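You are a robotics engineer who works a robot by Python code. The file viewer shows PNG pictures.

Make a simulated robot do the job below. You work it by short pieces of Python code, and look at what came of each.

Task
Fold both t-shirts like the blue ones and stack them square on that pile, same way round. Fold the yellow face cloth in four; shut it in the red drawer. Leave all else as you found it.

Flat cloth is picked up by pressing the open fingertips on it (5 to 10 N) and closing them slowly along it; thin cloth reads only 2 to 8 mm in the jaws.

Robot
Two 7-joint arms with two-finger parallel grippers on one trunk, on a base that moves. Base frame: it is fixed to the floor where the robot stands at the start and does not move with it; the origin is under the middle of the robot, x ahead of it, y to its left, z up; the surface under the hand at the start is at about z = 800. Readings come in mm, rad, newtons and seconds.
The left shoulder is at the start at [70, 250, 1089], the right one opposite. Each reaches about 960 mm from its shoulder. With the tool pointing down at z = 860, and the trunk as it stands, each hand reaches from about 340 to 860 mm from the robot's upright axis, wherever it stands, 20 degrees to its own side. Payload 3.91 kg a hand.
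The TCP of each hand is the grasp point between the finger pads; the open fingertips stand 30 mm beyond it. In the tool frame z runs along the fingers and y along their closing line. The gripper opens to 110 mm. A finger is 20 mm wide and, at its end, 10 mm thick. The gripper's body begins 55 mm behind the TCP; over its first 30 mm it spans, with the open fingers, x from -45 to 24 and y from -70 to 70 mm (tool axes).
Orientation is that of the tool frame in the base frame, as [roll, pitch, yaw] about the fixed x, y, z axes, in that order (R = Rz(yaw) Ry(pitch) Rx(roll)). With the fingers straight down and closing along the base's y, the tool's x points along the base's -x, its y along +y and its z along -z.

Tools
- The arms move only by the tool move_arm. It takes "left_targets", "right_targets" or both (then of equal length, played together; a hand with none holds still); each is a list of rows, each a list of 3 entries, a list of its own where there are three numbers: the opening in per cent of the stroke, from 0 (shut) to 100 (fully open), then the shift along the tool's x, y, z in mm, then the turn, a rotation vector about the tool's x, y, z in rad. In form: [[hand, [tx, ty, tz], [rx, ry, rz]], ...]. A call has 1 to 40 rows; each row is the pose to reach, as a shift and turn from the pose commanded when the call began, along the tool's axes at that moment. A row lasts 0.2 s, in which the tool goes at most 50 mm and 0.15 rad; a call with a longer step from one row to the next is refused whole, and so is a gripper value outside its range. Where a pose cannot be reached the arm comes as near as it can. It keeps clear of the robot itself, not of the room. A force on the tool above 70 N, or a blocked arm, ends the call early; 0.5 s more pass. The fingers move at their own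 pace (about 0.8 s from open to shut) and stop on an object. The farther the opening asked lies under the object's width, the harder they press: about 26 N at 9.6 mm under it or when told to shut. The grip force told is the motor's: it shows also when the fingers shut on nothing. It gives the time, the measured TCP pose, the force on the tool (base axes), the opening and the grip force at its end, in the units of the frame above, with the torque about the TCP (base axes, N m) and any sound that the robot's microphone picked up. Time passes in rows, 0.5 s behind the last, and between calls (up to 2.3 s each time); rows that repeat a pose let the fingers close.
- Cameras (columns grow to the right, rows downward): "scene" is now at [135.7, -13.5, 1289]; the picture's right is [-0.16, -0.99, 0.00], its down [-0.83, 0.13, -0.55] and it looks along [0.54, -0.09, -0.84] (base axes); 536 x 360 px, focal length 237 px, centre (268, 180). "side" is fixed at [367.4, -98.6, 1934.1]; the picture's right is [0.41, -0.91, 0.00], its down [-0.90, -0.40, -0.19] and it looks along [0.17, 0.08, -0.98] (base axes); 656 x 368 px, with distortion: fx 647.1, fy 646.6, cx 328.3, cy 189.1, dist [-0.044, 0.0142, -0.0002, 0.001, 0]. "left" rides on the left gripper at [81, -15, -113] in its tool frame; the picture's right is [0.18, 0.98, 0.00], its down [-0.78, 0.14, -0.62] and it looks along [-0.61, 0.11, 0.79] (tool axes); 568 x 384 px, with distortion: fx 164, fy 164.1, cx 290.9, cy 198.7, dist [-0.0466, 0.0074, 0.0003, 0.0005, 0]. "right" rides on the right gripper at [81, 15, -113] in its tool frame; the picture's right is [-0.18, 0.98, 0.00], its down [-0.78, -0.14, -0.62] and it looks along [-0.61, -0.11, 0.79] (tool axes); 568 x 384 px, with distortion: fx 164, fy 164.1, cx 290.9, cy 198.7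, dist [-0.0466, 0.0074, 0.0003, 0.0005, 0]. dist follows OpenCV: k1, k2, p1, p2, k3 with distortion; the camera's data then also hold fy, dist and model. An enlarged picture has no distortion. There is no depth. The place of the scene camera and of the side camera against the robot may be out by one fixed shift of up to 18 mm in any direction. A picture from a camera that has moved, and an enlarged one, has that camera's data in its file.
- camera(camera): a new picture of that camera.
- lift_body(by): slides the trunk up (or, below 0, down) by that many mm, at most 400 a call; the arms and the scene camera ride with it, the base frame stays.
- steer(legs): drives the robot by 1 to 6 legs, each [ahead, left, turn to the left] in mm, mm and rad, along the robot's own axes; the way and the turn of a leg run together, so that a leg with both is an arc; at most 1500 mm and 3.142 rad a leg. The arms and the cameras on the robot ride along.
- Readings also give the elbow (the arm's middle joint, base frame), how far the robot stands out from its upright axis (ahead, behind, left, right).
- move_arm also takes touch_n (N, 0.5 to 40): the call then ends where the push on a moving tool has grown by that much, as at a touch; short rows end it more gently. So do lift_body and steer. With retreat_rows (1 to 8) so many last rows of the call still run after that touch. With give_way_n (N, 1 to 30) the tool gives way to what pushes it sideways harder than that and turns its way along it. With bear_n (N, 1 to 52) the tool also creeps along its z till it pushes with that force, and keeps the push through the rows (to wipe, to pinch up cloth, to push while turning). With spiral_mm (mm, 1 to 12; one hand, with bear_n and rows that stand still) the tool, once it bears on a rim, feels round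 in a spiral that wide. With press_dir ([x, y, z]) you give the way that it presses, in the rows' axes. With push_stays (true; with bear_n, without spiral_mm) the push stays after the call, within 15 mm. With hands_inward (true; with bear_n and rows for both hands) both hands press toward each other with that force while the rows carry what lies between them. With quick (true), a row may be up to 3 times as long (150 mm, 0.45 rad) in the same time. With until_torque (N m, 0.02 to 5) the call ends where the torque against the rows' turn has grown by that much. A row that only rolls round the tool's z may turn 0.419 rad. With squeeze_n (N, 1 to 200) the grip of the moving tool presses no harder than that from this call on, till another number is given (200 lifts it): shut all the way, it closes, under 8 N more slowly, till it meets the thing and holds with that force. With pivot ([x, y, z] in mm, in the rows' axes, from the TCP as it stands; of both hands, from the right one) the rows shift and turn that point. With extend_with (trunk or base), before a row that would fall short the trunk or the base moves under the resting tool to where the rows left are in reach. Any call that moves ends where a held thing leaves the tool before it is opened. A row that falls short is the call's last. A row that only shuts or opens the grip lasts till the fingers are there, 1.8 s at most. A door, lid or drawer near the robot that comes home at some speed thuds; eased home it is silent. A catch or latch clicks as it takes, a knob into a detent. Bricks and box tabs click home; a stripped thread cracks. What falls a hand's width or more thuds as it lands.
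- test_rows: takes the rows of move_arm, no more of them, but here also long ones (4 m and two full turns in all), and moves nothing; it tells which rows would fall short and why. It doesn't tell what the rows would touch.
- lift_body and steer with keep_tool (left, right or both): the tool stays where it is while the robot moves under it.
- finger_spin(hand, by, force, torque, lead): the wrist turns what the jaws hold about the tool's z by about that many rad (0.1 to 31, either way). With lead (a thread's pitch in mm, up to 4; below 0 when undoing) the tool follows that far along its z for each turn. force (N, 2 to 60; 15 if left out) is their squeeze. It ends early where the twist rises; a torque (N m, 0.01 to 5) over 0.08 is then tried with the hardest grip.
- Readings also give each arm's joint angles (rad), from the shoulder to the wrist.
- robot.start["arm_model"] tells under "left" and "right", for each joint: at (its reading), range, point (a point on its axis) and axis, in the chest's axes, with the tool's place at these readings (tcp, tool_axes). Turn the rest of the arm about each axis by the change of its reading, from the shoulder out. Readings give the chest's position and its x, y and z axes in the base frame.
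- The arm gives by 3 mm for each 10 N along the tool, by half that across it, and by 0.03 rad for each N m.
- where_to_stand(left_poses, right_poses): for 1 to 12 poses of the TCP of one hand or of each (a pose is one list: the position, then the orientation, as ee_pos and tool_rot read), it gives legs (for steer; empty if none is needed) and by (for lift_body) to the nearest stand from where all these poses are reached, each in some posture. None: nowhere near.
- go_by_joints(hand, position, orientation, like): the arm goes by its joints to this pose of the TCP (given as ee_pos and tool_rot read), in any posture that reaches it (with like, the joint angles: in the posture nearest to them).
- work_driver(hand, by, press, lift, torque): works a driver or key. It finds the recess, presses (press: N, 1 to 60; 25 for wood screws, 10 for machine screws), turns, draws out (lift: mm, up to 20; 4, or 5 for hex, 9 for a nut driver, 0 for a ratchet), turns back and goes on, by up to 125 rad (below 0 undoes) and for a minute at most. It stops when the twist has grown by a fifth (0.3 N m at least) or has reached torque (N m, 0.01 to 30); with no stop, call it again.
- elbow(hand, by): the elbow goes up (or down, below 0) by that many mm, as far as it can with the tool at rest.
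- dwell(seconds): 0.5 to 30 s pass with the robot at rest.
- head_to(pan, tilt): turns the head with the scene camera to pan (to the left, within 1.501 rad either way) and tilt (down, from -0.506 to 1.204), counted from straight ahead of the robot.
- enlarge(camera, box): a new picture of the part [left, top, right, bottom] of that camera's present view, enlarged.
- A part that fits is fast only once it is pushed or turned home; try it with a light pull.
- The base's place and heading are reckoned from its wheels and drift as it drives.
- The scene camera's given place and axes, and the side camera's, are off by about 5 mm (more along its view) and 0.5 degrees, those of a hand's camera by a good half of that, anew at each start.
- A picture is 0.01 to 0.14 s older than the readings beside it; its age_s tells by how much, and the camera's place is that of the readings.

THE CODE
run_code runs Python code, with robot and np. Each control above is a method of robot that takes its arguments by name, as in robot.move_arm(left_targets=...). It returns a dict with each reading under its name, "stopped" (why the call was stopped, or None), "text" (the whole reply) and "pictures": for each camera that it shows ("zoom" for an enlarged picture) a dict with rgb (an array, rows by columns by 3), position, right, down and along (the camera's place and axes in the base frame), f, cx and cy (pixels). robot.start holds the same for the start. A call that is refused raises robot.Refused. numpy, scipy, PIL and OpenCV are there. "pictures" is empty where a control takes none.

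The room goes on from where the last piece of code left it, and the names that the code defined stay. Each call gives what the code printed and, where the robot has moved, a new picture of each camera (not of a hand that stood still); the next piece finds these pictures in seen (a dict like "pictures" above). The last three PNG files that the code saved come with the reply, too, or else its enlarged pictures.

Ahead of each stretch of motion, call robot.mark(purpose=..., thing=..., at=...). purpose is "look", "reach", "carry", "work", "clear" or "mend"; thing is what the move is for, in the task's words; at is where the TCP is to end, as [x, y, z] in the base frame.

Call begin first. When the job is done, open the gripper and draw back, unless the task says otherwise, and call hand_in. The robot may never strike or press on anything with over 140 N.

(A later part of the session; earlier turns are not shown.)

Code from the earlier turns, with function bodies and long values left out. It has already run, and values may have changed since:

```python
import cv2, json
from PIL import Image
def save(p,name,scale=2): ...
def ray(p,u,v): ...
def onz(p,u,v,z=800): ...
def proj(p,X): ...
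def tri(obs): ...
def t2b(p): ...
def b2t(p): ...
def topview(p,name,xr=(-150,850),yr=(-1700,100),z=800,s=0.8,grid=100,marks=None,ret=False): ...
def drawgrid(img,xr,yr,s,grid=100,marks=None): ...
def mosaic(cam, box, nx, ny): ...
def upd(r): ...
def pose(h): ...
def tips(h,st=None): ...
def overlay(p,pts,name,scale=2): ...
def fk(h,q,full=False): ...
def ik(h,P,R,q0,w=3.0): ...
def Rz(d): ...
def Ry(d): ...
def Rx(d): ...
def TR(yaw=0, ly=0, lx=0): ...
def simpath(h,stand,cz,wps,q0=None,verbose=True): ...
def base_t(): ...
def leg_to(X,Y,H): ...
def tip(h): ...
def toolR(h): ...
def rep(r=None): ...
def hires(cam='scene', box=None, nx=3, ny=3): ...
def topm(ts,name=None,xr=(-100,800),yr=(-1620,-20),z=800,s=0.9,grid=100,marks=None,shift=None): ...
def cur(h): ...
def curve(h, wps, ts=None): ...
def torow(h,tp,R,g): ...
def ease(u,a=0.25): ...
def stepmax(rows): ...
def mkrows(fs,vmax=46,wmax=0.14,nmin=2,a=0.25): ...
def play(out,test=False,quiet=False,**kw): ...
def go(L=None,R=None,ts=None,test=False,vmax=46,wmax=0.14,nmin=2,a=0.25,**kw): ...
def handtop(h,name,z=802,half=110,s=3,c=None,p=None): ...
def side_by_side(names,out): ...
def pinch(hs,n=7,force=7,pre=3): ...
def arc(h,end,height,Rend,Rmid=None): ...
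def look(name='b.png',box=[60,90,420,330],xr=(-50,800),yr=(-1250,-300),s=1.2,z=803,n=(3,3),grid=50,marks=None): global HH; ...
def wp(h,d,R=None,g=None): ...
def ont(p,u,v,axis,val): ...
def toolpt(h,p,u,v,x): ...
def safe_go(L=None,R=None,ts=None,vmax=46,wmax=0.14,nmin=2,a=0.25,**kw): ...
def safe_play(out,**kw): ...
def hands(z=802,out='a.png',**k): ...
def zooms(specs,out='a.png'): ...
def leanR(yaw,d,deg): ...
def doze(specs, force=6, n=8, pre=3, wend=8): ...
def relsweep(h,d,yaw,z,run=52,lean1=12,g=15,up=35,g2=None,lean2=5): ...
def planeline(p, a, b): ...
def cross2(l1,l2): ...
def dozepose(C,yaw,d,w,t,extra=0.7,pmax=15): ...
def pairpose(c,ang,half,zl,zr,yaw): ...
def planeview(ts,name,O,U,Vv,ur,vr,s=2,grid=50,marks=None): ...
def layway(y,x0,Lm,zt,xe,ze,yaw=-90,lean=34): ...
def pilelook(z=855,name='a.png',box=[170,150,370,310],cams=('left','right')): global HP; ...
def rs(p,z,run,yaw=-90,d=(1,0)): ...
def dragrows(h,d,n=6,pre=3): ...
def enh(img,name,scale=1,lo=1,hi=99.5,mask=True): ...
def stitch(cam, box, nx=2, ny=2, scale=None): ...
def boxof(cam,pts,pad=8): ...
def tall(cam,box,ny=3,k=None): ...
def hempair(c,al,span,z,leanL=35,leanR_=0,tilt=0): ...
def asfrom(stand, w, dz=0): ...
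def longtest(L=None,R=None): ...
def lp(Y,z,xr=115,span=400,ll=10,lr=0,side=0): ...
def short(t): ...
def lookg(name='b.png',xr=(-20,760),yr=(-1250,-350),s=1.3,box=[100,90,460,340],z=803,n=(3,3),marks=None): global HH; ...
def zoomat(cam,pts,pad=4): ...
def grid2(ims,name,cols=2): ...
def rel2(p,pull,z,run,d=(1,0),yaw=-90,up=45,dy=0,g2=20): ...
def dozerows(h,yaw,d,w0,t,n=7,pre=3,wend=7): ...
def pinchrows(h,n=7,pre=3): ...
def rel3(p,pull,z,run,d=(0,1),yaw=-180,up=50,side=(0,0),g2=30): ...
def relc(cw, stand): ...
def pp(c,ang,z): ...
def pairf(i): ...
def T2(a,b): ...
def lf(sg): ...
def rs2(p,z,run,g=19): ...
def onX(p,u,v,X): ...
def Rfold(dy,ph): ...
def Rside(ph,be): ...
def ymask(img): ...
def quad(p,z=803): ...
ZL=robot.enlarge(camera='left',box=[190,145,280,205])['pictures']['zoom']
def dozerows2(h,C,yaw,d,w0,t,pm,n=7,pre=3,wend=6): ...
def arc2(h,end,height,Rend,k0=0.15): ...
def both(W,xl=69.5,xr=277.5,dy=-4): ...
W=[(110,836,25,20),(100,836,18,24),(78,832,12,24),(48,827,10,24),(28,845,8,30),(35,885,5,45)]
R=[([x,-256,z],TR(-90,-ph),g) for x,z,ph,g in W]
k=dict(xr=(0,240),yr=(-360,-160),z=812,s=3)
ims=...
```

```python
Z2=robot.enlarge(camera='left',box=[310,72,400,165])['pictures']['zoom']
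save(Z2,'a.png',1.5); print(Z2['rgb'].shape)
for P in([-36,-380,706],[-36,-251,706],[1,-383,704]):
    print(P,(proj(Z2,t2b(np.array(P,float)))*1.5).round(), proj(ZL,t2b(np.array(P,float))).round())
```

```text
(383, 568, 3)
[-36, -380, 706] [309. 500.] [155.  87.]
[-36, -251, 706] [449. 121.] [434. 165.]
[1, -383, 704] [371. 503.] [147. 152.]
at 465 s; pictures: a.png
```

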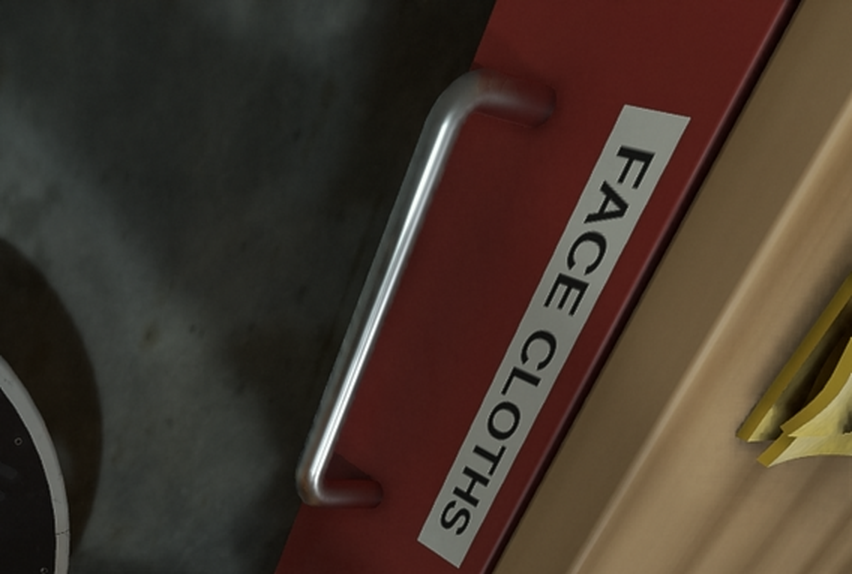

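```python
Rh=Rz(-1.1)@TR(-90,-33); zh=Rh[:,2]; bar=np.array([-32,-312,703.])
spP=(-90,(1,0),56,11.5); wp_=dozepose([140,-262,818],*spP,extra=0)
print(wp_[0])
L=[([-150,-320,822],TR(-90,-29),30),(bar-34*zh,Rh,29)]
R=[([100,-259,892],TR(-90,3),50),(wp_[0]+[0,0,45],wp_[1],wp_[2])]
print(longtest(L+[(bar+14*zh,Rh,29),(bar+14*zh+[-230,4.4,0],Rh,0)],None))
robot.mark(purpose='reach',thing='red drawer handle',at=t2b(bar-16*zh).tolist())
safe_go(L=L,R=R,ts=[0.5,1],nmin=9)
Z3=robot.enlarge(camera='left',box=[220,40,400,230])['pictures']['zoom']
im=np.asarray(Z3['rgb']).astype(np.uint8).copy()
for y in np.arange(-380,-240,10.):
    u,v=proj(Z3,t2b(np.array([-32+(y+312)*0.019,y,703.]))); cv2.circle(im,(int(u),int(v)),2,(0,255,0),-1)
Image.fromarray(cv2.resize(im,None,fx=1.6,fy=1.6,interpolation=cv2.INTER_CUBIC)).save('a.png')
```

```text
[ 167.58439398 -262.          813.19362832]
every row is in reach
["left joints allow a turn about the tool's z of: [2.967, -5.76]", "right joints allow a turn about the tool's z of: [2.793, -3.665]"]
left tip [ -50.3 -311.3  731.1] z [ 0.54 -0.01 -0.84] w 31.9 gf 0.1 F [0.4 0.3 0.9] q [ 0.83  0.73 -1.82  1.94  0.45 -0.63 -1.11] el [-492. -223. 1078.]
right tip [ 167.1 -261.6  857.2] z [-0.18  0.   -0.98] w 55.4 gf 0.1 F [-0.4 -0.3  0.2] q [ 1.01  0.65 -1.41  1.78 -1.9   1.36  0.68] el [ 430. -556. 1118.]
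base [-149.4 -691.2   66.8] chest z 1290.6 t 468.3
at 468 s; pictures: scene, right, left, side, a.png
```

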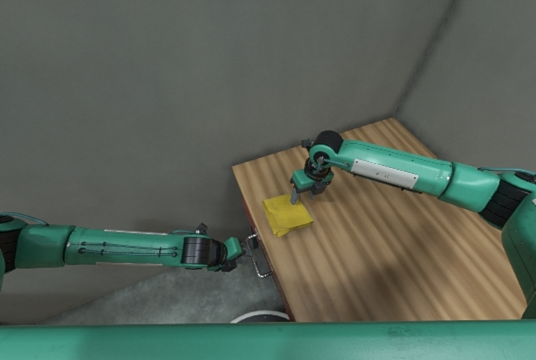

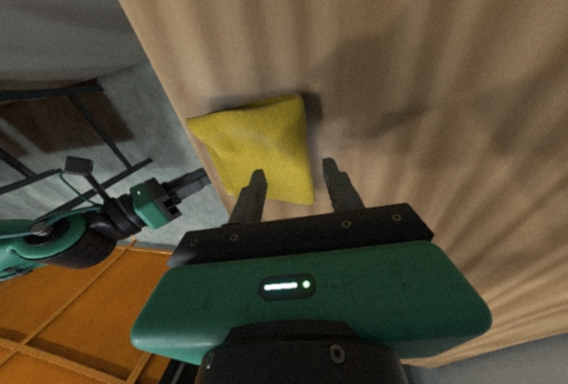

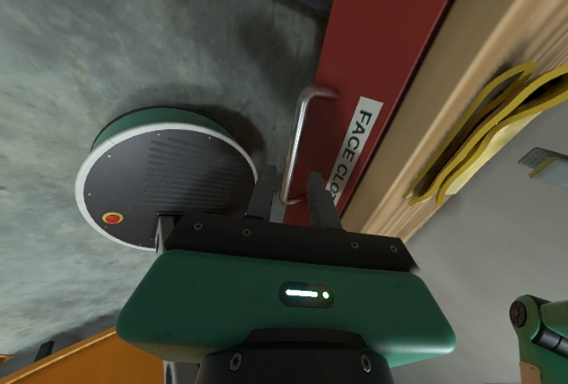

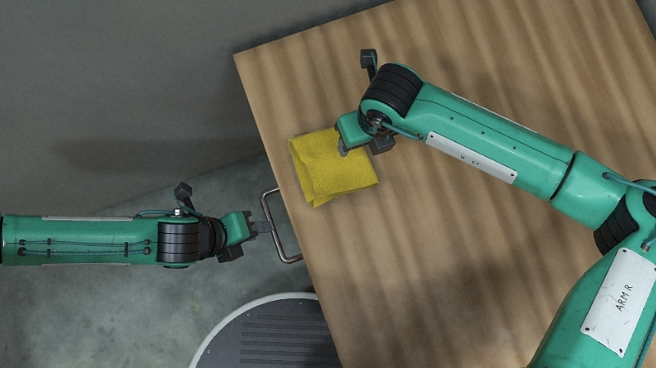

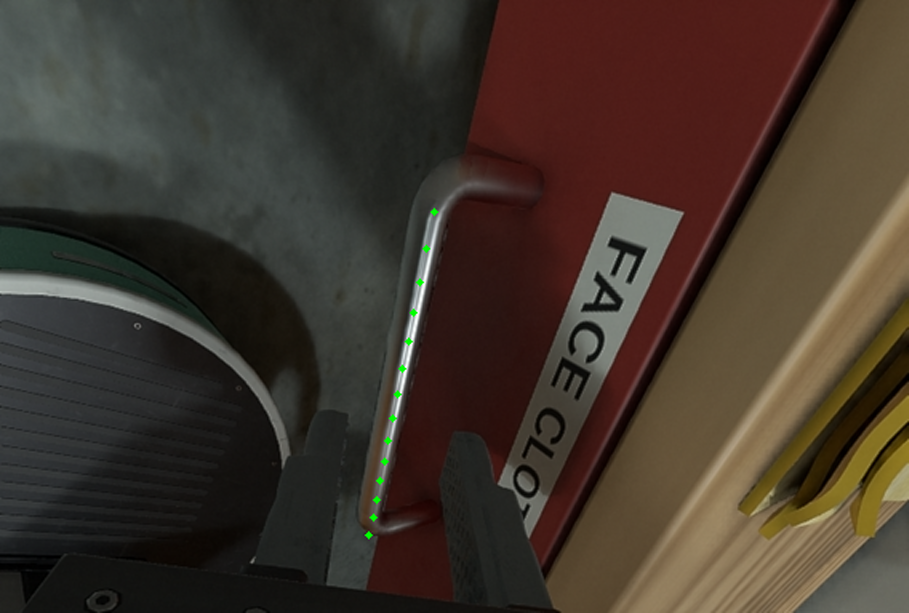

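```python
B=[]
for a,b in[((458,97),(443,183)),((313,487),(372,523))]:
    X,e=tri([(Z2,a[0]/1.5,a[1]/1.5),(Z3,b[0]/1.6,b[1]/1.6)]); B.append(b2t(X)); print(b2t(X).round(1),np.round(e,1))
Bm=(B[0]+B[1])/2; dz=float((Bm-bar)@zh); print('depth offset',dz)
dz=float(np.clip(dz,-4,4))
r=safe_go(L=[(bar+(14+dz)*zh,Rh,29)],nmin=5,touch_n=12,quiet=True); print(r.get('stopped'))
if not r.get('stopped'):
    play({'left':[[12,[0,0,0],[0,0,0]],[0,[0,0,0],[0,0,0]],[0,[0,0,0],[0,0,0]]]})
save(robot.enlarge(camera='left',box=[220,60,400,230])['pictures']['zoom'],'a.png',1.3)
```

```text
[ -16.5 -244.2  686.5] [0.2 0.2]
[ -29.5 -377.7  698.7] [0.2 0.2]
depth offset 13.638711887712654
None
["left joints allow a turn about the tool's z of: [3.142, -5.236]"]
left tip [ -22.5 -312.2  686.9] z [ 0.54 -0.01 -0.84] w 11.8 gf 26.0 F [-0.1  0.9  0.6] q [ 0.78  0.63 -1.82  1.79  0.42 -0.58 -1.11] el [-459. -231. 1049.]
right tip [ 167.1 -261.7  857.2] z [-0.18  0.   -0.98] w 55.4 gf 0.1 F [-0.2 -0.5  0.2] q [ 1.01  0.65 -1.41  1.78 -1.9   1.36  0.68] el [ 430. -556. 1118.]
base [-149.5 -691.1   66.8] chest z 1290.6 t 472.0
at 472 s; pictures: scene, left, side, a.png
```

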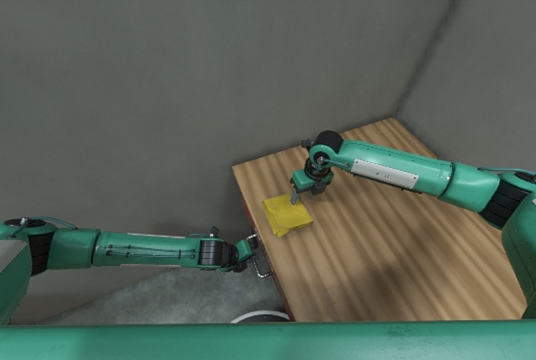

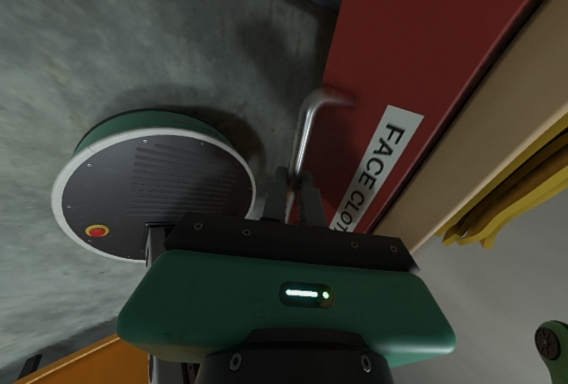

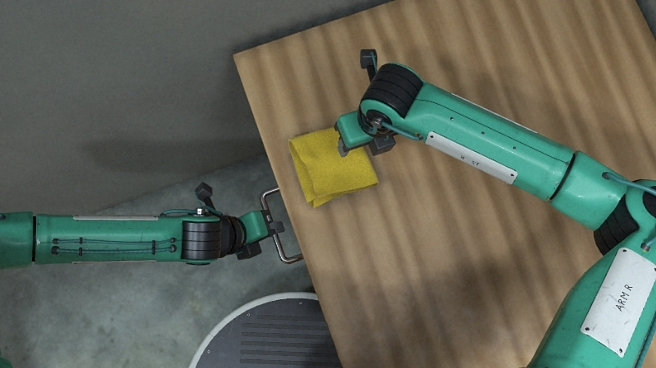

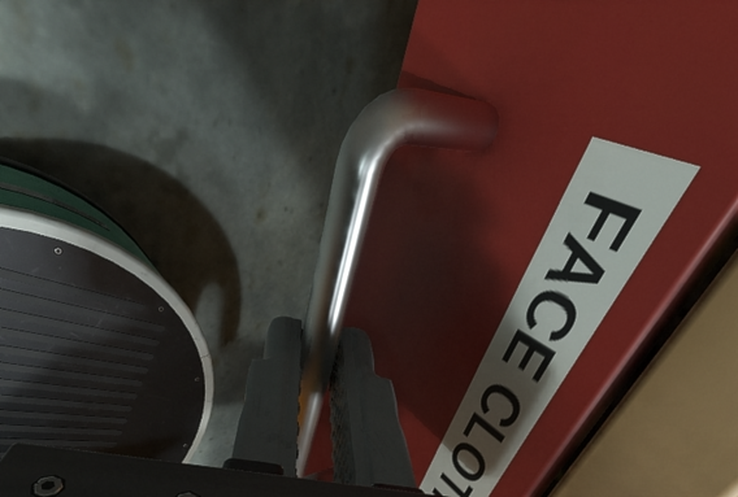

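```python
hp0=tip('left').copy(); Rh0=toolR('left').copy()
robot.mark(purpose='work',thing='red drawer',at=t2b(hp0+[-220,4.2,0]-30*zh).tolist())
safe_go(L=[(hp0+[-220,4.2,0],Rh0,0)],nmin=14,a=0.3,give_way_n=14)
HD=hires('scene',[140,190,300,330],2,2)
a=drawgrid(topm(HD,None,xr=(-300,120),yr=(-620,-20),z=690,s=1.5),(-300,120),(-620,-20),1.5,50)
b=drawgrid(topm(mosaic('side',[130,80,380,368],2,2),None,xr=(-300,120),yr=(-620,-20),z=690,s=1.5),(-300,120),(-620,-20),1.5,50)
grid2([a,b],'a.png',2)
```

```text
["left joints allow a turn about the tool's z of: [2.967, -6.109]"]
left tip [-241.7 -308.3  687.4] z [ 0.55 -0.01 -0.84] w 11.8 gf 25.8 F [ 2.9 -2.1  1.9] q [ 0.7   1.1  -1.9   1.92  0.29 -0.25 -1.19] el [-621. -280. 1137.]
right tip [ 166.7 -261.8  857.3] z [-0.18  0.   -0.98] w 55.4 gf 0.0 F [-0.1 -0.4  0.1] q [ 1.01  0.65 -1.41  1.78 -1.9   1.36  0.68] el [ 430. -556. 1118.]
base [-149.5 -691.1   66.8] chest z 1290.8 t 475.1
at 475 s; pictures: scene, left, side, a.png
```

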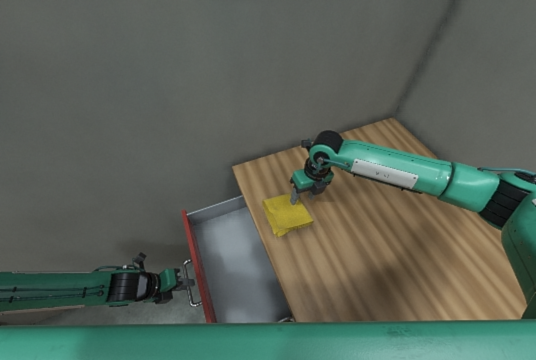

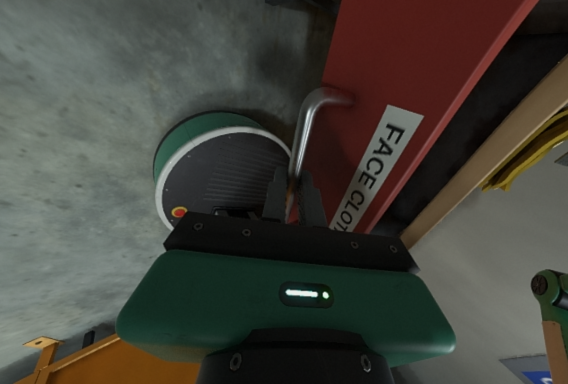

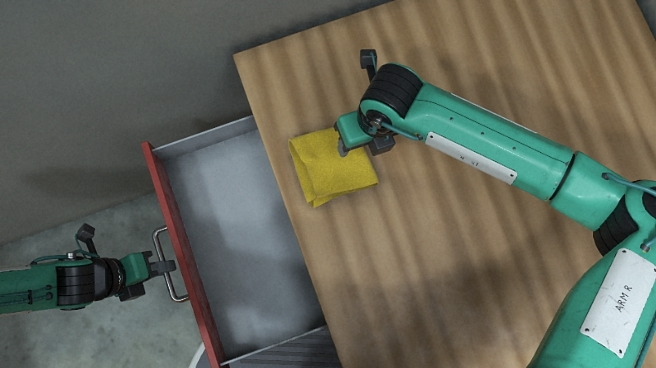

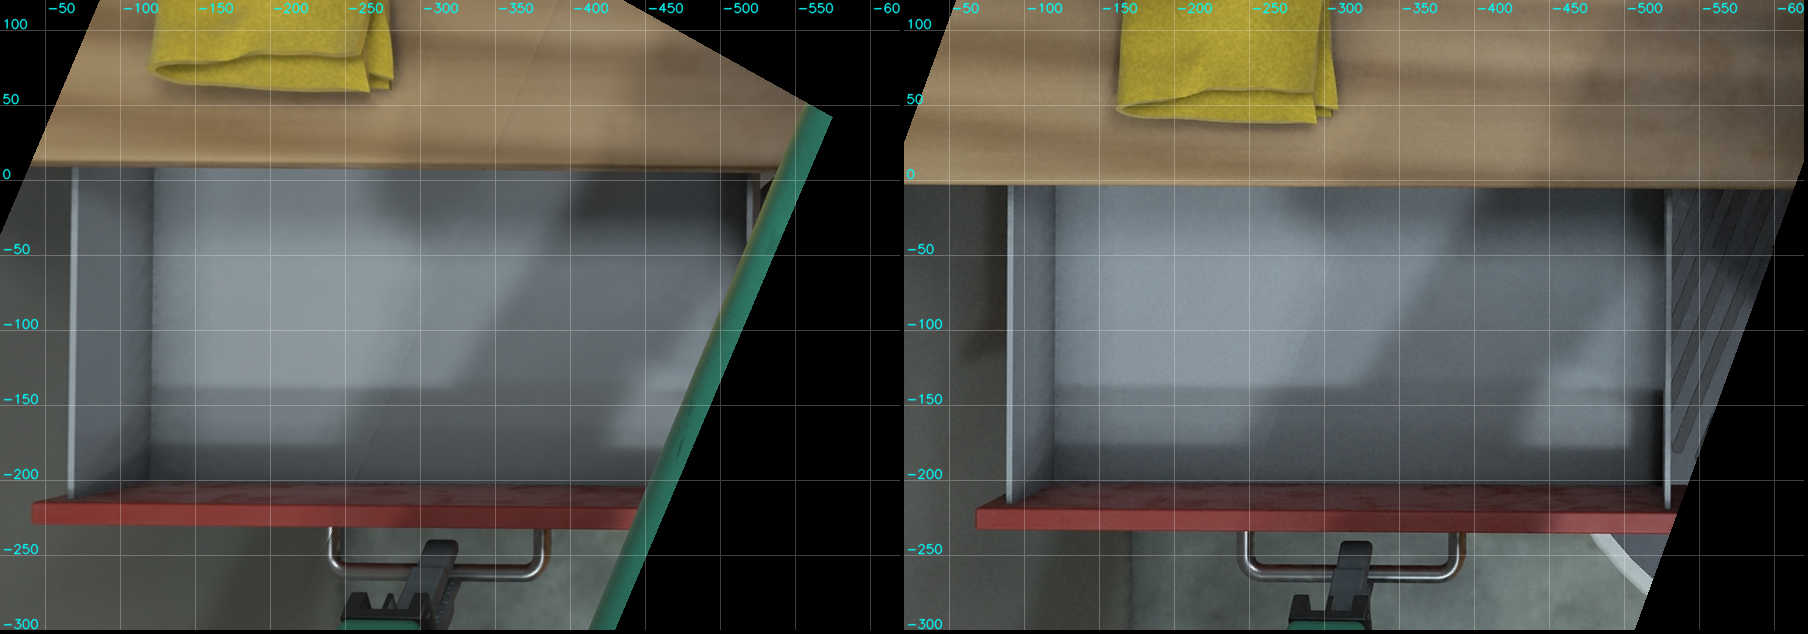

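```python
k=dict(xr=(40,240),yr=(-350,-170),z=814,s=4)
p=robot.enlarge(camera='right',box=[150,60,440,256])['pictures']['zoom']
Image.fromarray(drawgrid(topm(p,None,**k),k['xr'],k['yr'],k['s'],20,[b2t(x) for x in tips('right')])).save('a.png')
b0=base_t()
for yaw in(-180,-150):
    d=(np.cos(np.radians(yaw+90)),np.sin(np.radians(yaw+90)))
    W=[([150,-262,810],TR(-90,28),0),([120,-262,940],TR(-90,30),0),([-85,-270,900],leanR(yaw,d,30),0),([-85,-270,780],leanR(yaw,d,30),0),([-85,-370,690],leanR(yaw,d,40),0),([-85,-400,720],leanR(yaw,d,40),30),([-85,-400,880],leanR(yaw,d,20),30)]
    print(yaw,longtest(None,W)); simpath('right',b0,1290,[(w[0],w[1]) for w in W])
```

```text
-180 right hand would fall short: row 5, 6, 7 (row 5: joint 5, 7 at its end (1 is at the shoulder); short by 137.0 mm and 0.192 rad; another posture of the arm reaches the last pose; with extend_with the robot looks for a place from which the rows are in reach)
right [ 150 -262  810] err 0.0 [ 0.85  0.65 -1.31  1.59 -1.67  1.18  0.38] elbow [ 415. -587. 1079.]
right [ 120 -262  940] err 0.0 [ 0.99  0.69 -1.24  1.81 -1.58  1.32  0.58] elbow [ 433. -572. 1121.]
right [ -85 -270  900] err 0.0 [ 0.75  0.16 -1.45  2.02 -2.84  1.68  2.76] elbow [ 256. -496. 1001.]
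right [ -85 -270  780] err 3.6 [ 0.85  0.17 -1.77  1.8  -2.84  1.36  2.98] elbow [ 269. -476. 1026.]
right [ -85 -370  690] err 73.0 [ 0.77  0.21 -1.92  1.76 -2.84  1.25  2.98] elbow [ 273. -507. 1002.]
right [ -85 -400  720] err 77.2 [ 0.76  0.25 -1.9   1.9  -2.84  1.35  2.98] elbow [ 285. -515. 1003.]
right [ -85 -400  880] err 0.0 [ 0.73  0.22 -1.63  2.23 -2.74  1.81  2.98] elbow [ 273. -512.  997.]
-150 right hand would fall short: row 5, 6, 7 (row 5: joint 5 at its end (1 is at the shoulder); short by 100.0 mm and 0.14 rad; another posture of the arm reaches the last pose; with extend_with the robot looks for a place from which the rows are in reach)
right [ 150 -262  810] err 0.0 [ 0.85  0.65 -1.31  1.59 -1.67  1.18  0.38] elbow [ 415. -587. 1079.]
right [ 120 -262  940] err 0.0 [ 0.99  0.69 -1.24  1.81 -1.58  1.32  0.58] elbow [ 433. -572. 1121.]
right [ -85 -270  900] err 0.0 [ 0.52  0.22 -1.16  2.04 -2.74  1.52  1.98] elbow [ 249. -567.  953.]
right [ -85 -270  780] err 0.0 [ 0.42  0.25 -1.24  1.83 -2.84  1.22  1.94] elbow [ 247. -608.  936.]
right [ -85 -370  690] err 13.1 [-0.57 -0.38 -0.19  1.8  -2.84  0.9   0.36] elbow [-105. -835.  968.]
right [ -85 -400  720] err 14.0 [-0.67 -0.38 -0.21  1.93 -2.84  0.94  0.35] elbow [-118. -865.  988.]
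right [ -85 -400  880] err 0.0 [ 0.35  0.27 -1.26  2.26 -2.84  1.76  2.06] elbow [ 242. -632.  927.]
at 475 s; pictures: scene, side, a.png
```

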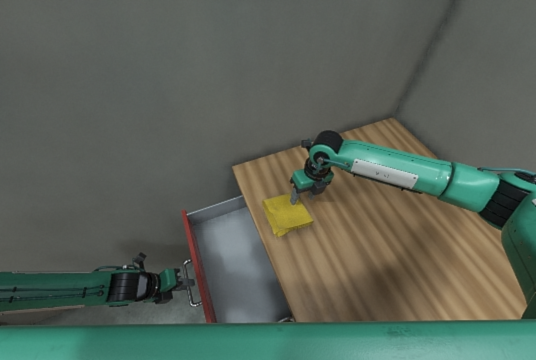

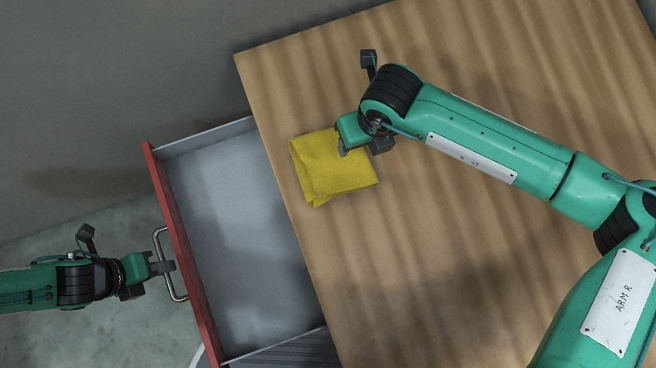

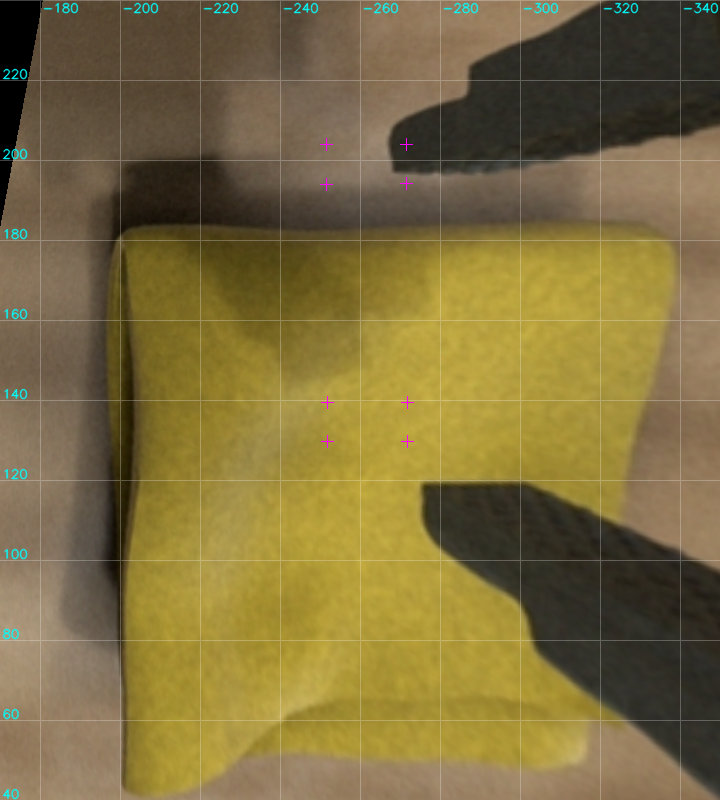

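```python
for ph in(15,25,32):
    d=(0,1)
    W=[([150,-262,810],TR(-90,28),0),([110,-275,935],TR(-85,12),0),([-80,-400,930],TR(0),0),([-80,-405,790],leanR(0,d,3),0),([-80,-290,692],leanR(0,d,ph),0),([-80,-255,710],leanR(0,d,ph*0.6),30),([-80,-260,880],TR(0),30)]
    print(ph,longtest(None,W)); simpath('right',b0,1290,[(w[0],w[1]) for w in W])
```

```text
15 every row is in reach
right [ 150 -262  810] err 0.0 [ 0.85  0.65 -1.31  1.59 -1.67  1.18  0.38] elbow [ 415. -587. 1079.]
right [ 110 -275  935] err 0.0 [ 1.07  0.61 -1.35  1.91 -1.83  1.48  0.75] elbow [ 419. -535. 1134.]
right [ -80 -400  930] err 0.0 [ 1.21  0.15 -1.72  2.15 -1.98  1.6   0.04] elbow [ 290. -403. 1148.]
right [ -80 -405  790] err 0.0 [ 1.04  0.16 -1.91  1.92 -2.16  1.41 -0.08] elbow [ 281. -434. 1083.]
right [ -80 -290  692] err 0.0 [ 0.93 -0.03 -1.8   1.22 -1.91  1.34 -0.61] elbow [ 203. -424. 1049.]
right [ -80 -255  710] err 0.0 [ 0.97 -0.03 -1.79  1.23 -1.96  1.31 -0.59] elbow [ 205. -415. 1063.]
right [ -80 -260  880] err 0.0 [ 1.18  0.08 -1.68  1.7  -1.97  1.49 -0.32] elbow [ 263. -394. 1137.]
25 every row is in reach
right [ 150 -262  810] err 0.0 [ 0.85  0.65 -1.31  1.59 -1.67  1.18  0.38] elbow [ 415. -587. 1079.]
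right [ 110 -275  935] err 0.0 [ 1.07  0.61 -1.35  1.91 -1.83  1.48  0.75] elbow [ 419. -535. 1134.]
right [ -80 -400  930] err 0.0 [ 1.21  0.15 -1.72  2.15 -1.98  1.6   0.04] elbow [ 290. -403. 1148.]
right [ -80 -405  790] err 0.0 [ 1.04  0.16 -1.91  1.92 -2.16  1.41 -0.08] elbow [ 281. -434. 1083.]
right [ -80 -290  692] err 0.0 [ 0.89 -0.1  -1.73  1.03 -1.8   1.47 -0.76] elbow [ 173. -423. 1041.]
right [ -80 -255  710] err 0.0 [ 0.94 -0.07 -1.73  1.13 -1.9   1.39 -0.68] elbow [ 189. -415. 1055.]
right [ -80 -260  880] err 0.0 [ 1.13  0.09 -1.63  1.7  -2.01  1.54 -0.34] elbow [ 262. -401. 1122.]
32 every row is in reach
right [ 150 -262  810] err 0.0 [ 0.85  0.65 -1.31  1.59 -1.67  1.18  0.38] elbow [ 415. -587. 1079.]
right [ 110 -275  935] err 0.0 [ 1.07  0.61 -1.35  1.91 -1.83  1.48  0.75] elbow [ 419. -535. 1134.]
right [ -80 -400  930] err 0.0 [ 1.21  0.15 -1.72  2.15 -1.98  1.6   0.04] elbow [ 290. -403. 1148.]
right [ -80 -405  790] err 0.0 [ 1.04  0.16 -1.91  1.92 -2.16  1.41 -0.08] elbow [ 281. -434. 1083.]
right [ -80 -290  692] err 0.0 [ 0.87 -0.16 -1.69  0.86 -1.75  1.57 -0.86] elbow [ 145. -421. 1037.]
right [ -80 -255  710] err 0.0 [ 0.92 -0.1  -1.69  1.05 -1.87  1.46 -0.75] elbow [ 176. -416. 1050.]
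right [ -80 -260  880] err 0.0 [ 1.1   0.09 -1.59  1.7  -2.04  1.57 -0.36] elbow [ 260. -406. 1109.]
at 475 s; pictures: scene, side
```

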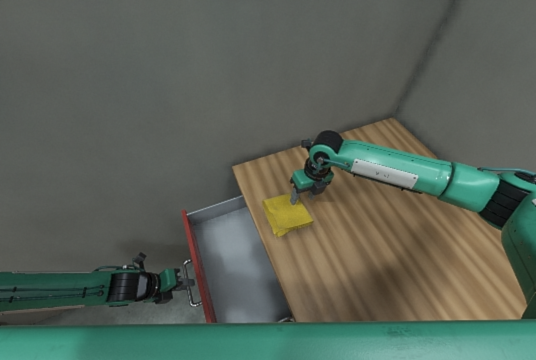

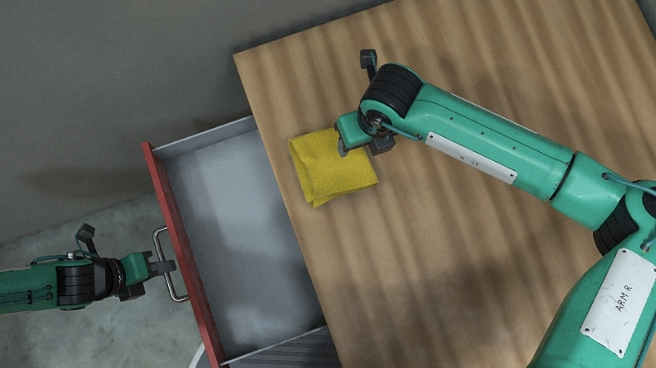

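```python
spP=(-90,(1,0),53,11.3); w_=dozepose([137,-263,820],*spP,extra=0)
robot.mark(purpose='reach',thing='folded yellow face cloth',at=t2b([158,-263,838]).tolist())
safe_go(R=[w_],nmin=4,quiet=True)
p0=tip('right'); C=p0-dozepose([0,0,0],*spP,extra=0)[0]; yaw,d,w0,t=spP
rows=[torow('right',*dozepose(C,*spP,extra=0))]*3+[torow('right',*dozepose(C,yaw,d,w0+(16-w0)*(i+1)/9,t,extra=0,pmax=24)) for i in range(9)]
rows+=[[0,rows[-1][1],rows[-1][2]]]*2
safe_play({'right':rows},bear_n=8)
zooms([('right',[200,70,400,230]),('side',[270,100,400,225]),('scene',[255,180,330,245])])
```

```text
["right joints allow a turn about the tool's z of: [3.142, -3.491]"]
left tip [-242.6 -308.2  687.4] z [ 0.55 -0.01 -0.84] w 11.8 gf 26.0 F [-0.1 -2.4  4.1] q [ 0.71  1.1  -1.9   1.92  0.29 -0.26 -1.2 ] el [-621. -280. 1137.]
right tip [ 143.1 -262.4  809.9] z [-0.4  -0.   -0.92] w 10.3 gf 23.8 F [ 0.6 -2.7  8.9] q [ 0.89  0.64 -1.36  1.65 -1.77  1.19  0.5 ] el [ 419. -575. 1084.]
base [-149.4 -691.2   66.8] chest z 1290.8 t 479.6
at 480 s; pictures: scene, right, side, a.png
```

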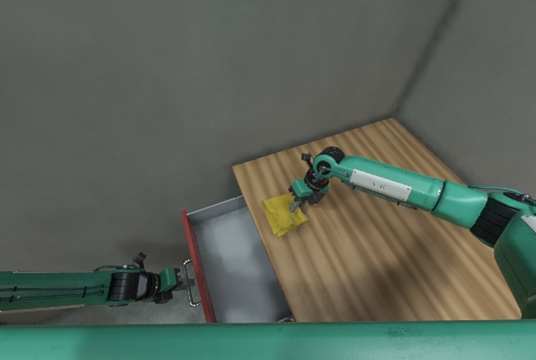

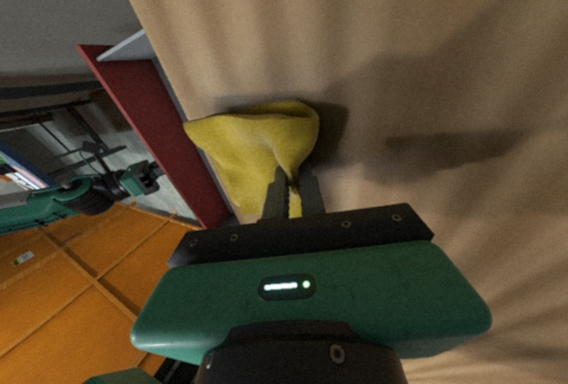

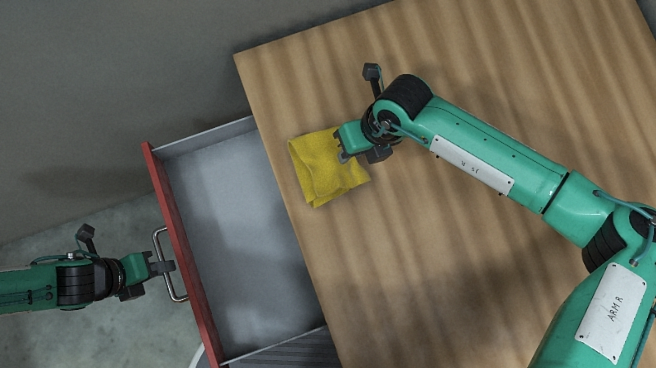

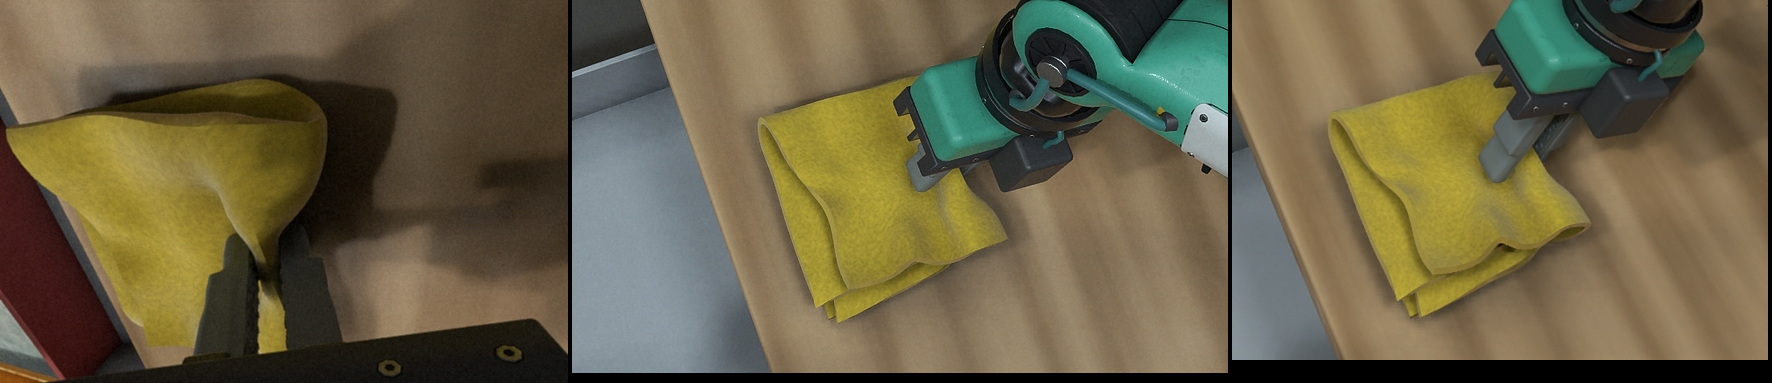

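```python
robot.mark(purpose='carry',thing='folded yellow face cloth into the red drawer',at=t2b([-82,-285,718]).tolist())
R=[([136,-263,845],TR(-90,21),0),([105,-268,915],TR(-88,12),0),([40,-320,955],TR(-55,4),0),([-55,-385,945],TR(-12),0),([-82,-400,900],TR(0),0)]
safe_go(R=R,ts=[0.13,0.32,0.56,0.82,1],nmin=18,a=0.15)
Zs={c:robot.enlarge(camera=c,box=b)['pictures']['zoom'] for c,b in[('right',[200,70,400,230]),('left',[360,110,560,280]),('scene',[190,230,290,320]),('side',[190,220,330,340])]}
grid2([np.asarray(z['rgb']).astype(np.uint8) for z in Zs.values()],'a.png',2)
```

```text
["right joints allow a turn about the tool's z of: [3.316, -3.316]"]
left tip [-242.5 -308.2  687.3] z [ 0.55 -0.01 -0.84] w 11.8 gf 26.0 F [ 0.4 -2.9  3.2] q [ 0.71  1.1  -1.9   1.92  0.29 -0.26 -1.2 ] el [-621. -280. 1137.]
right tip [ -82.7 -400.7  895.4] z [-0. -0. -1.] w 9.2 gf 21.6 F [-0.1 -0.3 -0.3] q [ 1.16  0.14 -1.78  2.11 -2.06  1.57  0.04] el [ 289. -407. 1126.]
base [-149.5 -691.1   66.8] chest z 1290.5 t 485.6
at 486 s; pictures: scene, right, side, a.png
```

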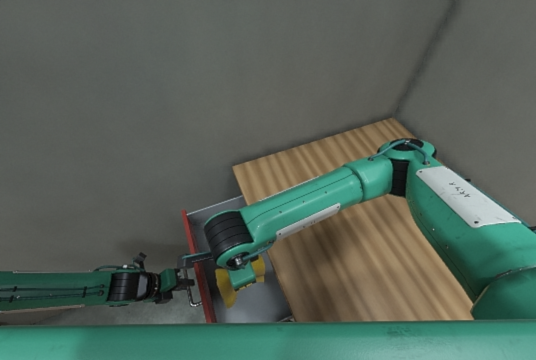

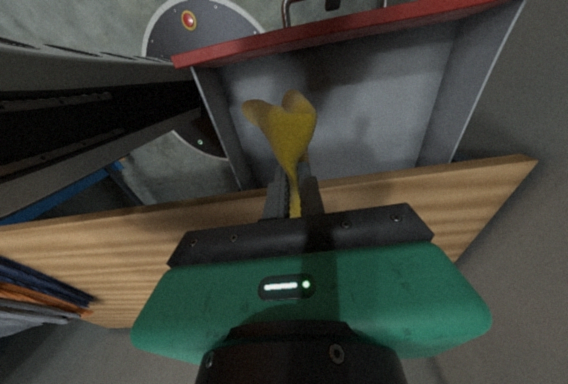

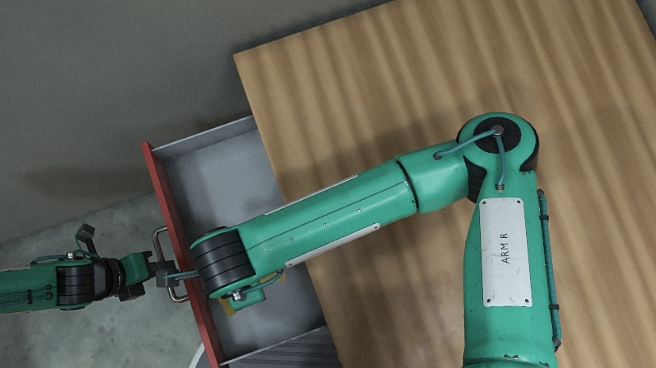

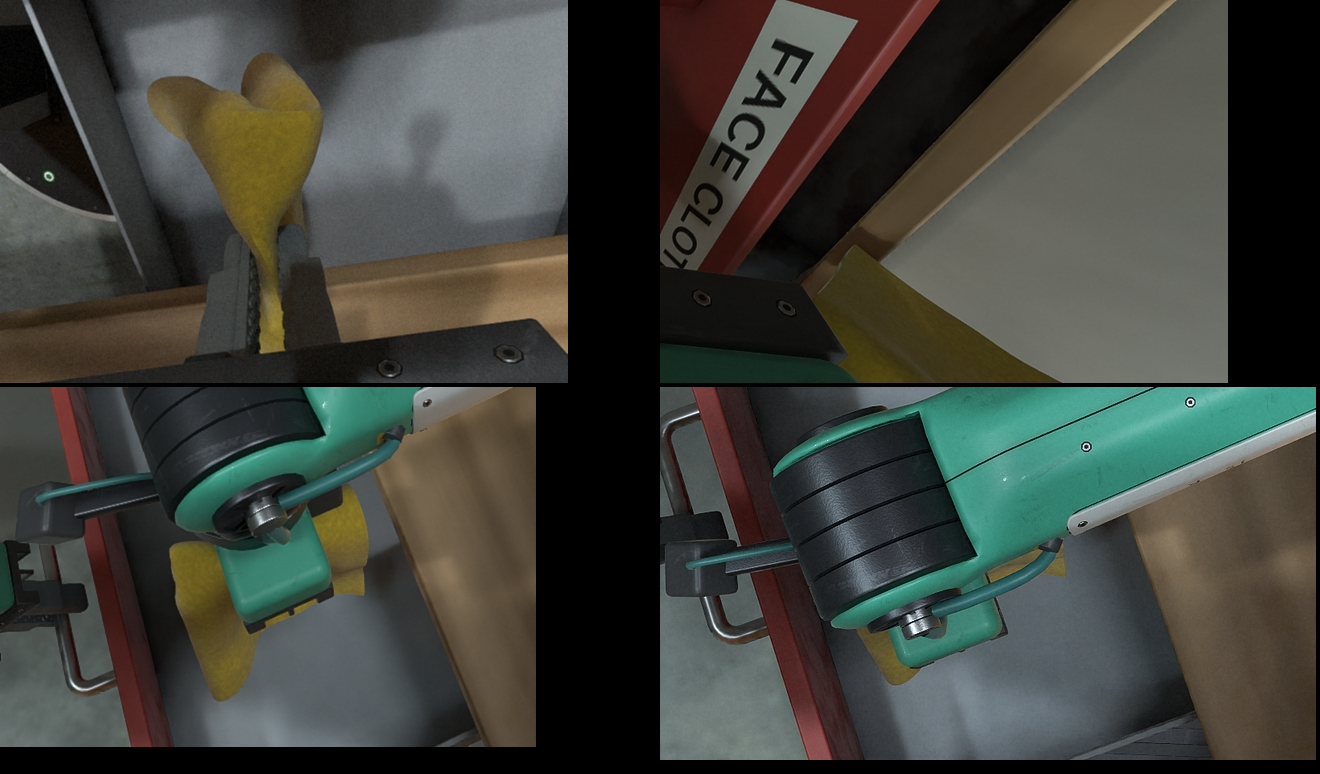

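```python
Za=robot.enlarge(camera='right',box=[420,0,540,80])['pictures']['zoom']
Zb=robot.enlarge(camera='side',box=[125,125,205,180])['pictures']['zoom']
Zc=robot.enlarge(camera='right',box=[160,30,280,110])['pictures']['zoom']
Zd=robot.enlarge(camera='scene',box=[170,195,230,240])['pictures']['zoom']
print([z['rgb'].shape for z in(Za,Zb,Zc,Zd)])
grid2([enh(z['rgb'],None) for z in(Za,Zb,Zc,Zd)],'a.png',2)
```

```text
[(383, 568, 3), (373, 656, 3), (383, 568, 3), (360, 536, 3)]
at 486 s; pictures: a.png
```

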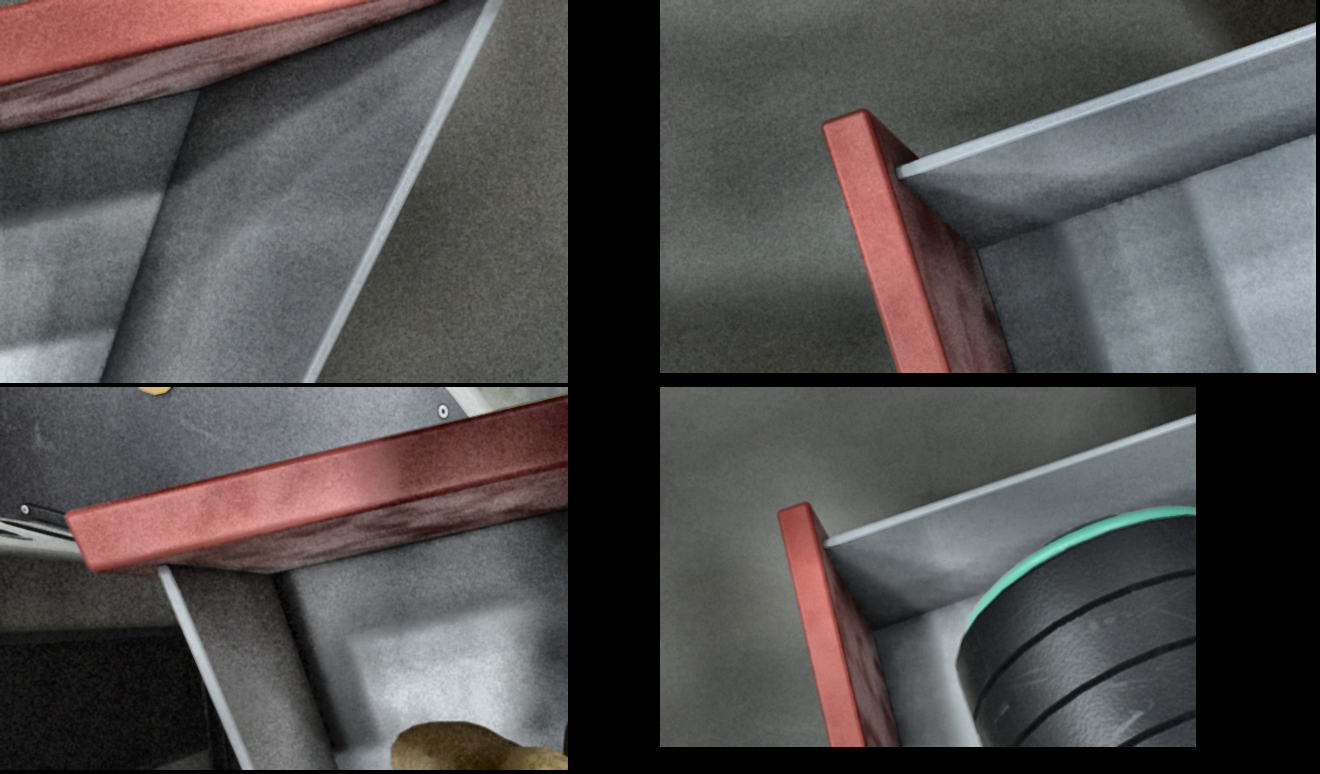

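```python
for obs in([(Za,200,90),(Zb,317,248)],[(Za,200,90),(Zd,215,244)],[(Zb,317,248),(Zd,215,244)],[(Zb,240,176),(Zd,168,160)],[(Zb,203,111),(Zd,146,117)]):
    X,e=tri(obs); print(b2t(X).round(1),np.round(e,1))
for z in(665,675,685,695): 
    a=b2t(onz(Za,200,90,z)); b=b2t(onz(Zc,276,186,z)); print(z,a.round(),b.round(),round(a[1]-b[1]))
for z in(740,750,760):
    a=b2t(onz(Za,485,10,z)); b=b2t(onz(Zc,170,182,z)); print(z,a.round(),b.round(),round(a[1]-b[1]))
print('front right top corner',b2t(onz(Zc,92,184,770)).round())
```

```text
[-194.1 -121.2  690.1] [7.5 7.5]
[-192.5 -129.1  701.4] [6.9 6.9]
[-201.3 -118.7  688.2] [0.5 0.5]
[-201.  -117.2  769.1] [1.2 1.2]
[-203.6  -99.5  779. ] [0.9 0.9]
665 [-189. -105.  665.] [-198. -519.  665.] 414
675 [-188. -113.  675.] [-197. -515.  675.] 403
685 [-187. -120.  685.] [-197. -512.  685.] 392
695 [-187. -128.  695.] [-196. -508.  695.] 380
740 [-185.  -93.  740.] [-198. -526.  740.] 433
750 [-184. -103.  750.] [-197. -521.  750.] 418
760 [-184. -113.  760.] [-196. -517.  760.] 403
front right top corner [-199. -535.  770.]
at 486 s; pictures: none, as the robot has not moved
```

```python
d=(0,1)
R=[([-84,-398,810],leanR(0,d,8),0),([-84,-382,762],leanR(0,d,17),0),([-84,-330,720],leanR(0,d,26),0),([-84,-278,694],leanR(0,d,32),0)]
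safe_go(R=R,nmin=14,a=0.22)
Zs={c:robot.enlarge(camera=c,box=b)['pictures']['zoom'] for c,b in[('right',[150,70,380,240]),('scene',[190,230,290,320]),('side',[170,200,320,340])]}
grid2([enh(z['rgb'],None) for z in Zs.values()],'a.png',3)
```

```text
["right joints allow a turn about the tool's z of: [3.84, -2.094]"]
left tip [-242.6 -308.2  687.4] z [ 0.55 -0.01 -0.84] w 11.8 gf 25.9 F [-0.3 -3.3  4. ] q [ 0.71  1.1  -1.9   1.93  0.29 -0.26 -1.19] el [-621. -280. 1137.]
right tip [ -82.9 -277.4  693.8] z [ 0.01 -0.53 -0.85] w 9.2 gf 21.3 F [-0.1 -0.6 -0.9] q [ 0.92 -0.2  -1.79  0.83 -1.65  1.53 -0.86] el [ 141. -405. 1054.]
base [-149.4 -691.2   66.8] chest z 1290.6 t 489.2
at 489 s; pictures: scene, right, side, a.png
```

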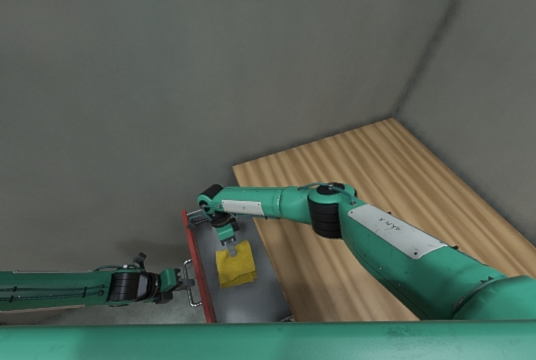

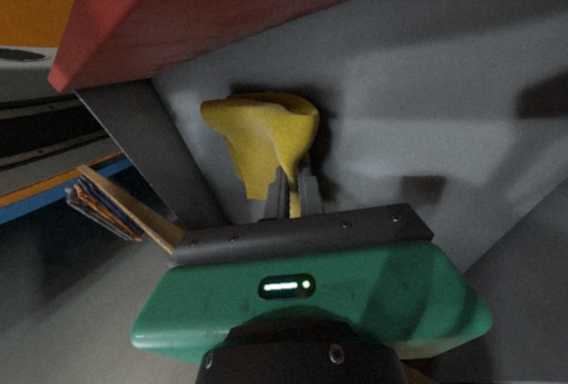

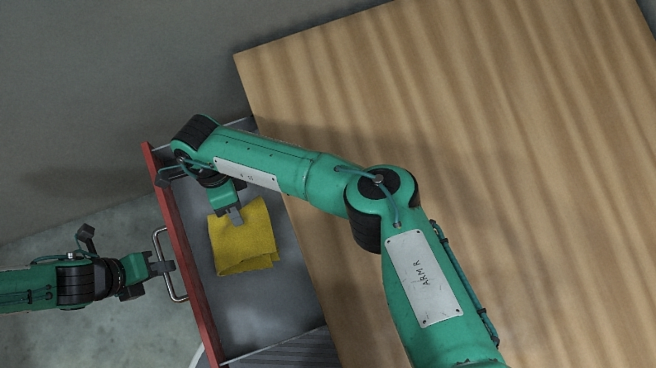

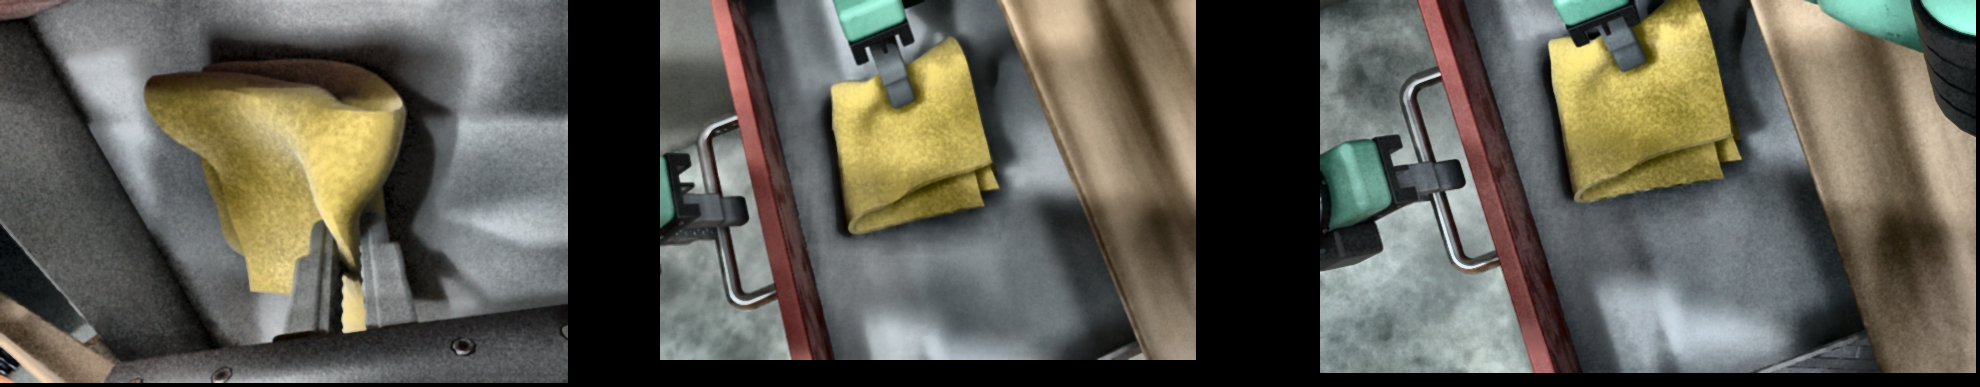

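```python
p=tip('right')
R=[(p+[0,6,5],leanR(0,d,29),28),(p+[0,30,12],leanR(0,d,21),34),(p+[0,46,45],leanR(0,d,13),34),([-75,-250,850],leanR(0,d,3),34),([10,-330,930],TR(0),34),([190,-470,965],TR(0),34)]
robot.mark(purpose='clear',thing='folded yellow face cloth',at=t2b([190,-470,995]).tolist())
safe_go(R=R,ts=[0.15,0.27,0.38,0.56,0.74,1],nmin=20,a=0.12)
Zs={c:robot.enlarge(camera=c,box=b)['pictures']['zoom'] for c,b in[('scene',[195,225,280,305]),('side',[180,180,310,290])]}
grid2([cv2.resize(enh(z['rgb'],None),None,fx=1.4,fy=1.4,interpolation=cv2.INTER_CUBIC) for z in Zs.values()],'a.png',2)
```

```text
["right joints allow a turn about the tool's z of: [3.491, -2.618]"]
left tip [-242.5 -308.1  687.2] z [ 0.54 -0.01 -0.84] w 11.8 gf 25.8 F [-0.2 -2.5  1.1] q [ 0.71  1.1  -1.9   1.92  0.29 -0.26 -1.19] el [-621. -280. 1137.]
right tip [ 191.2 -469.4  964.8] z [-0. -0. -1.] w 36.1 gf 0.1 F [-0.2 -0.2  0.1] q [ 1.36  1.04 -1.75  2.49 -1.93  1.44 -0.49] el [ 504. -663. 1241.]
base [-149.4 -691.2   66.8] chest z 1290.6 t 494.9
at 495 s; pictures: scene, right, side, a.png
```

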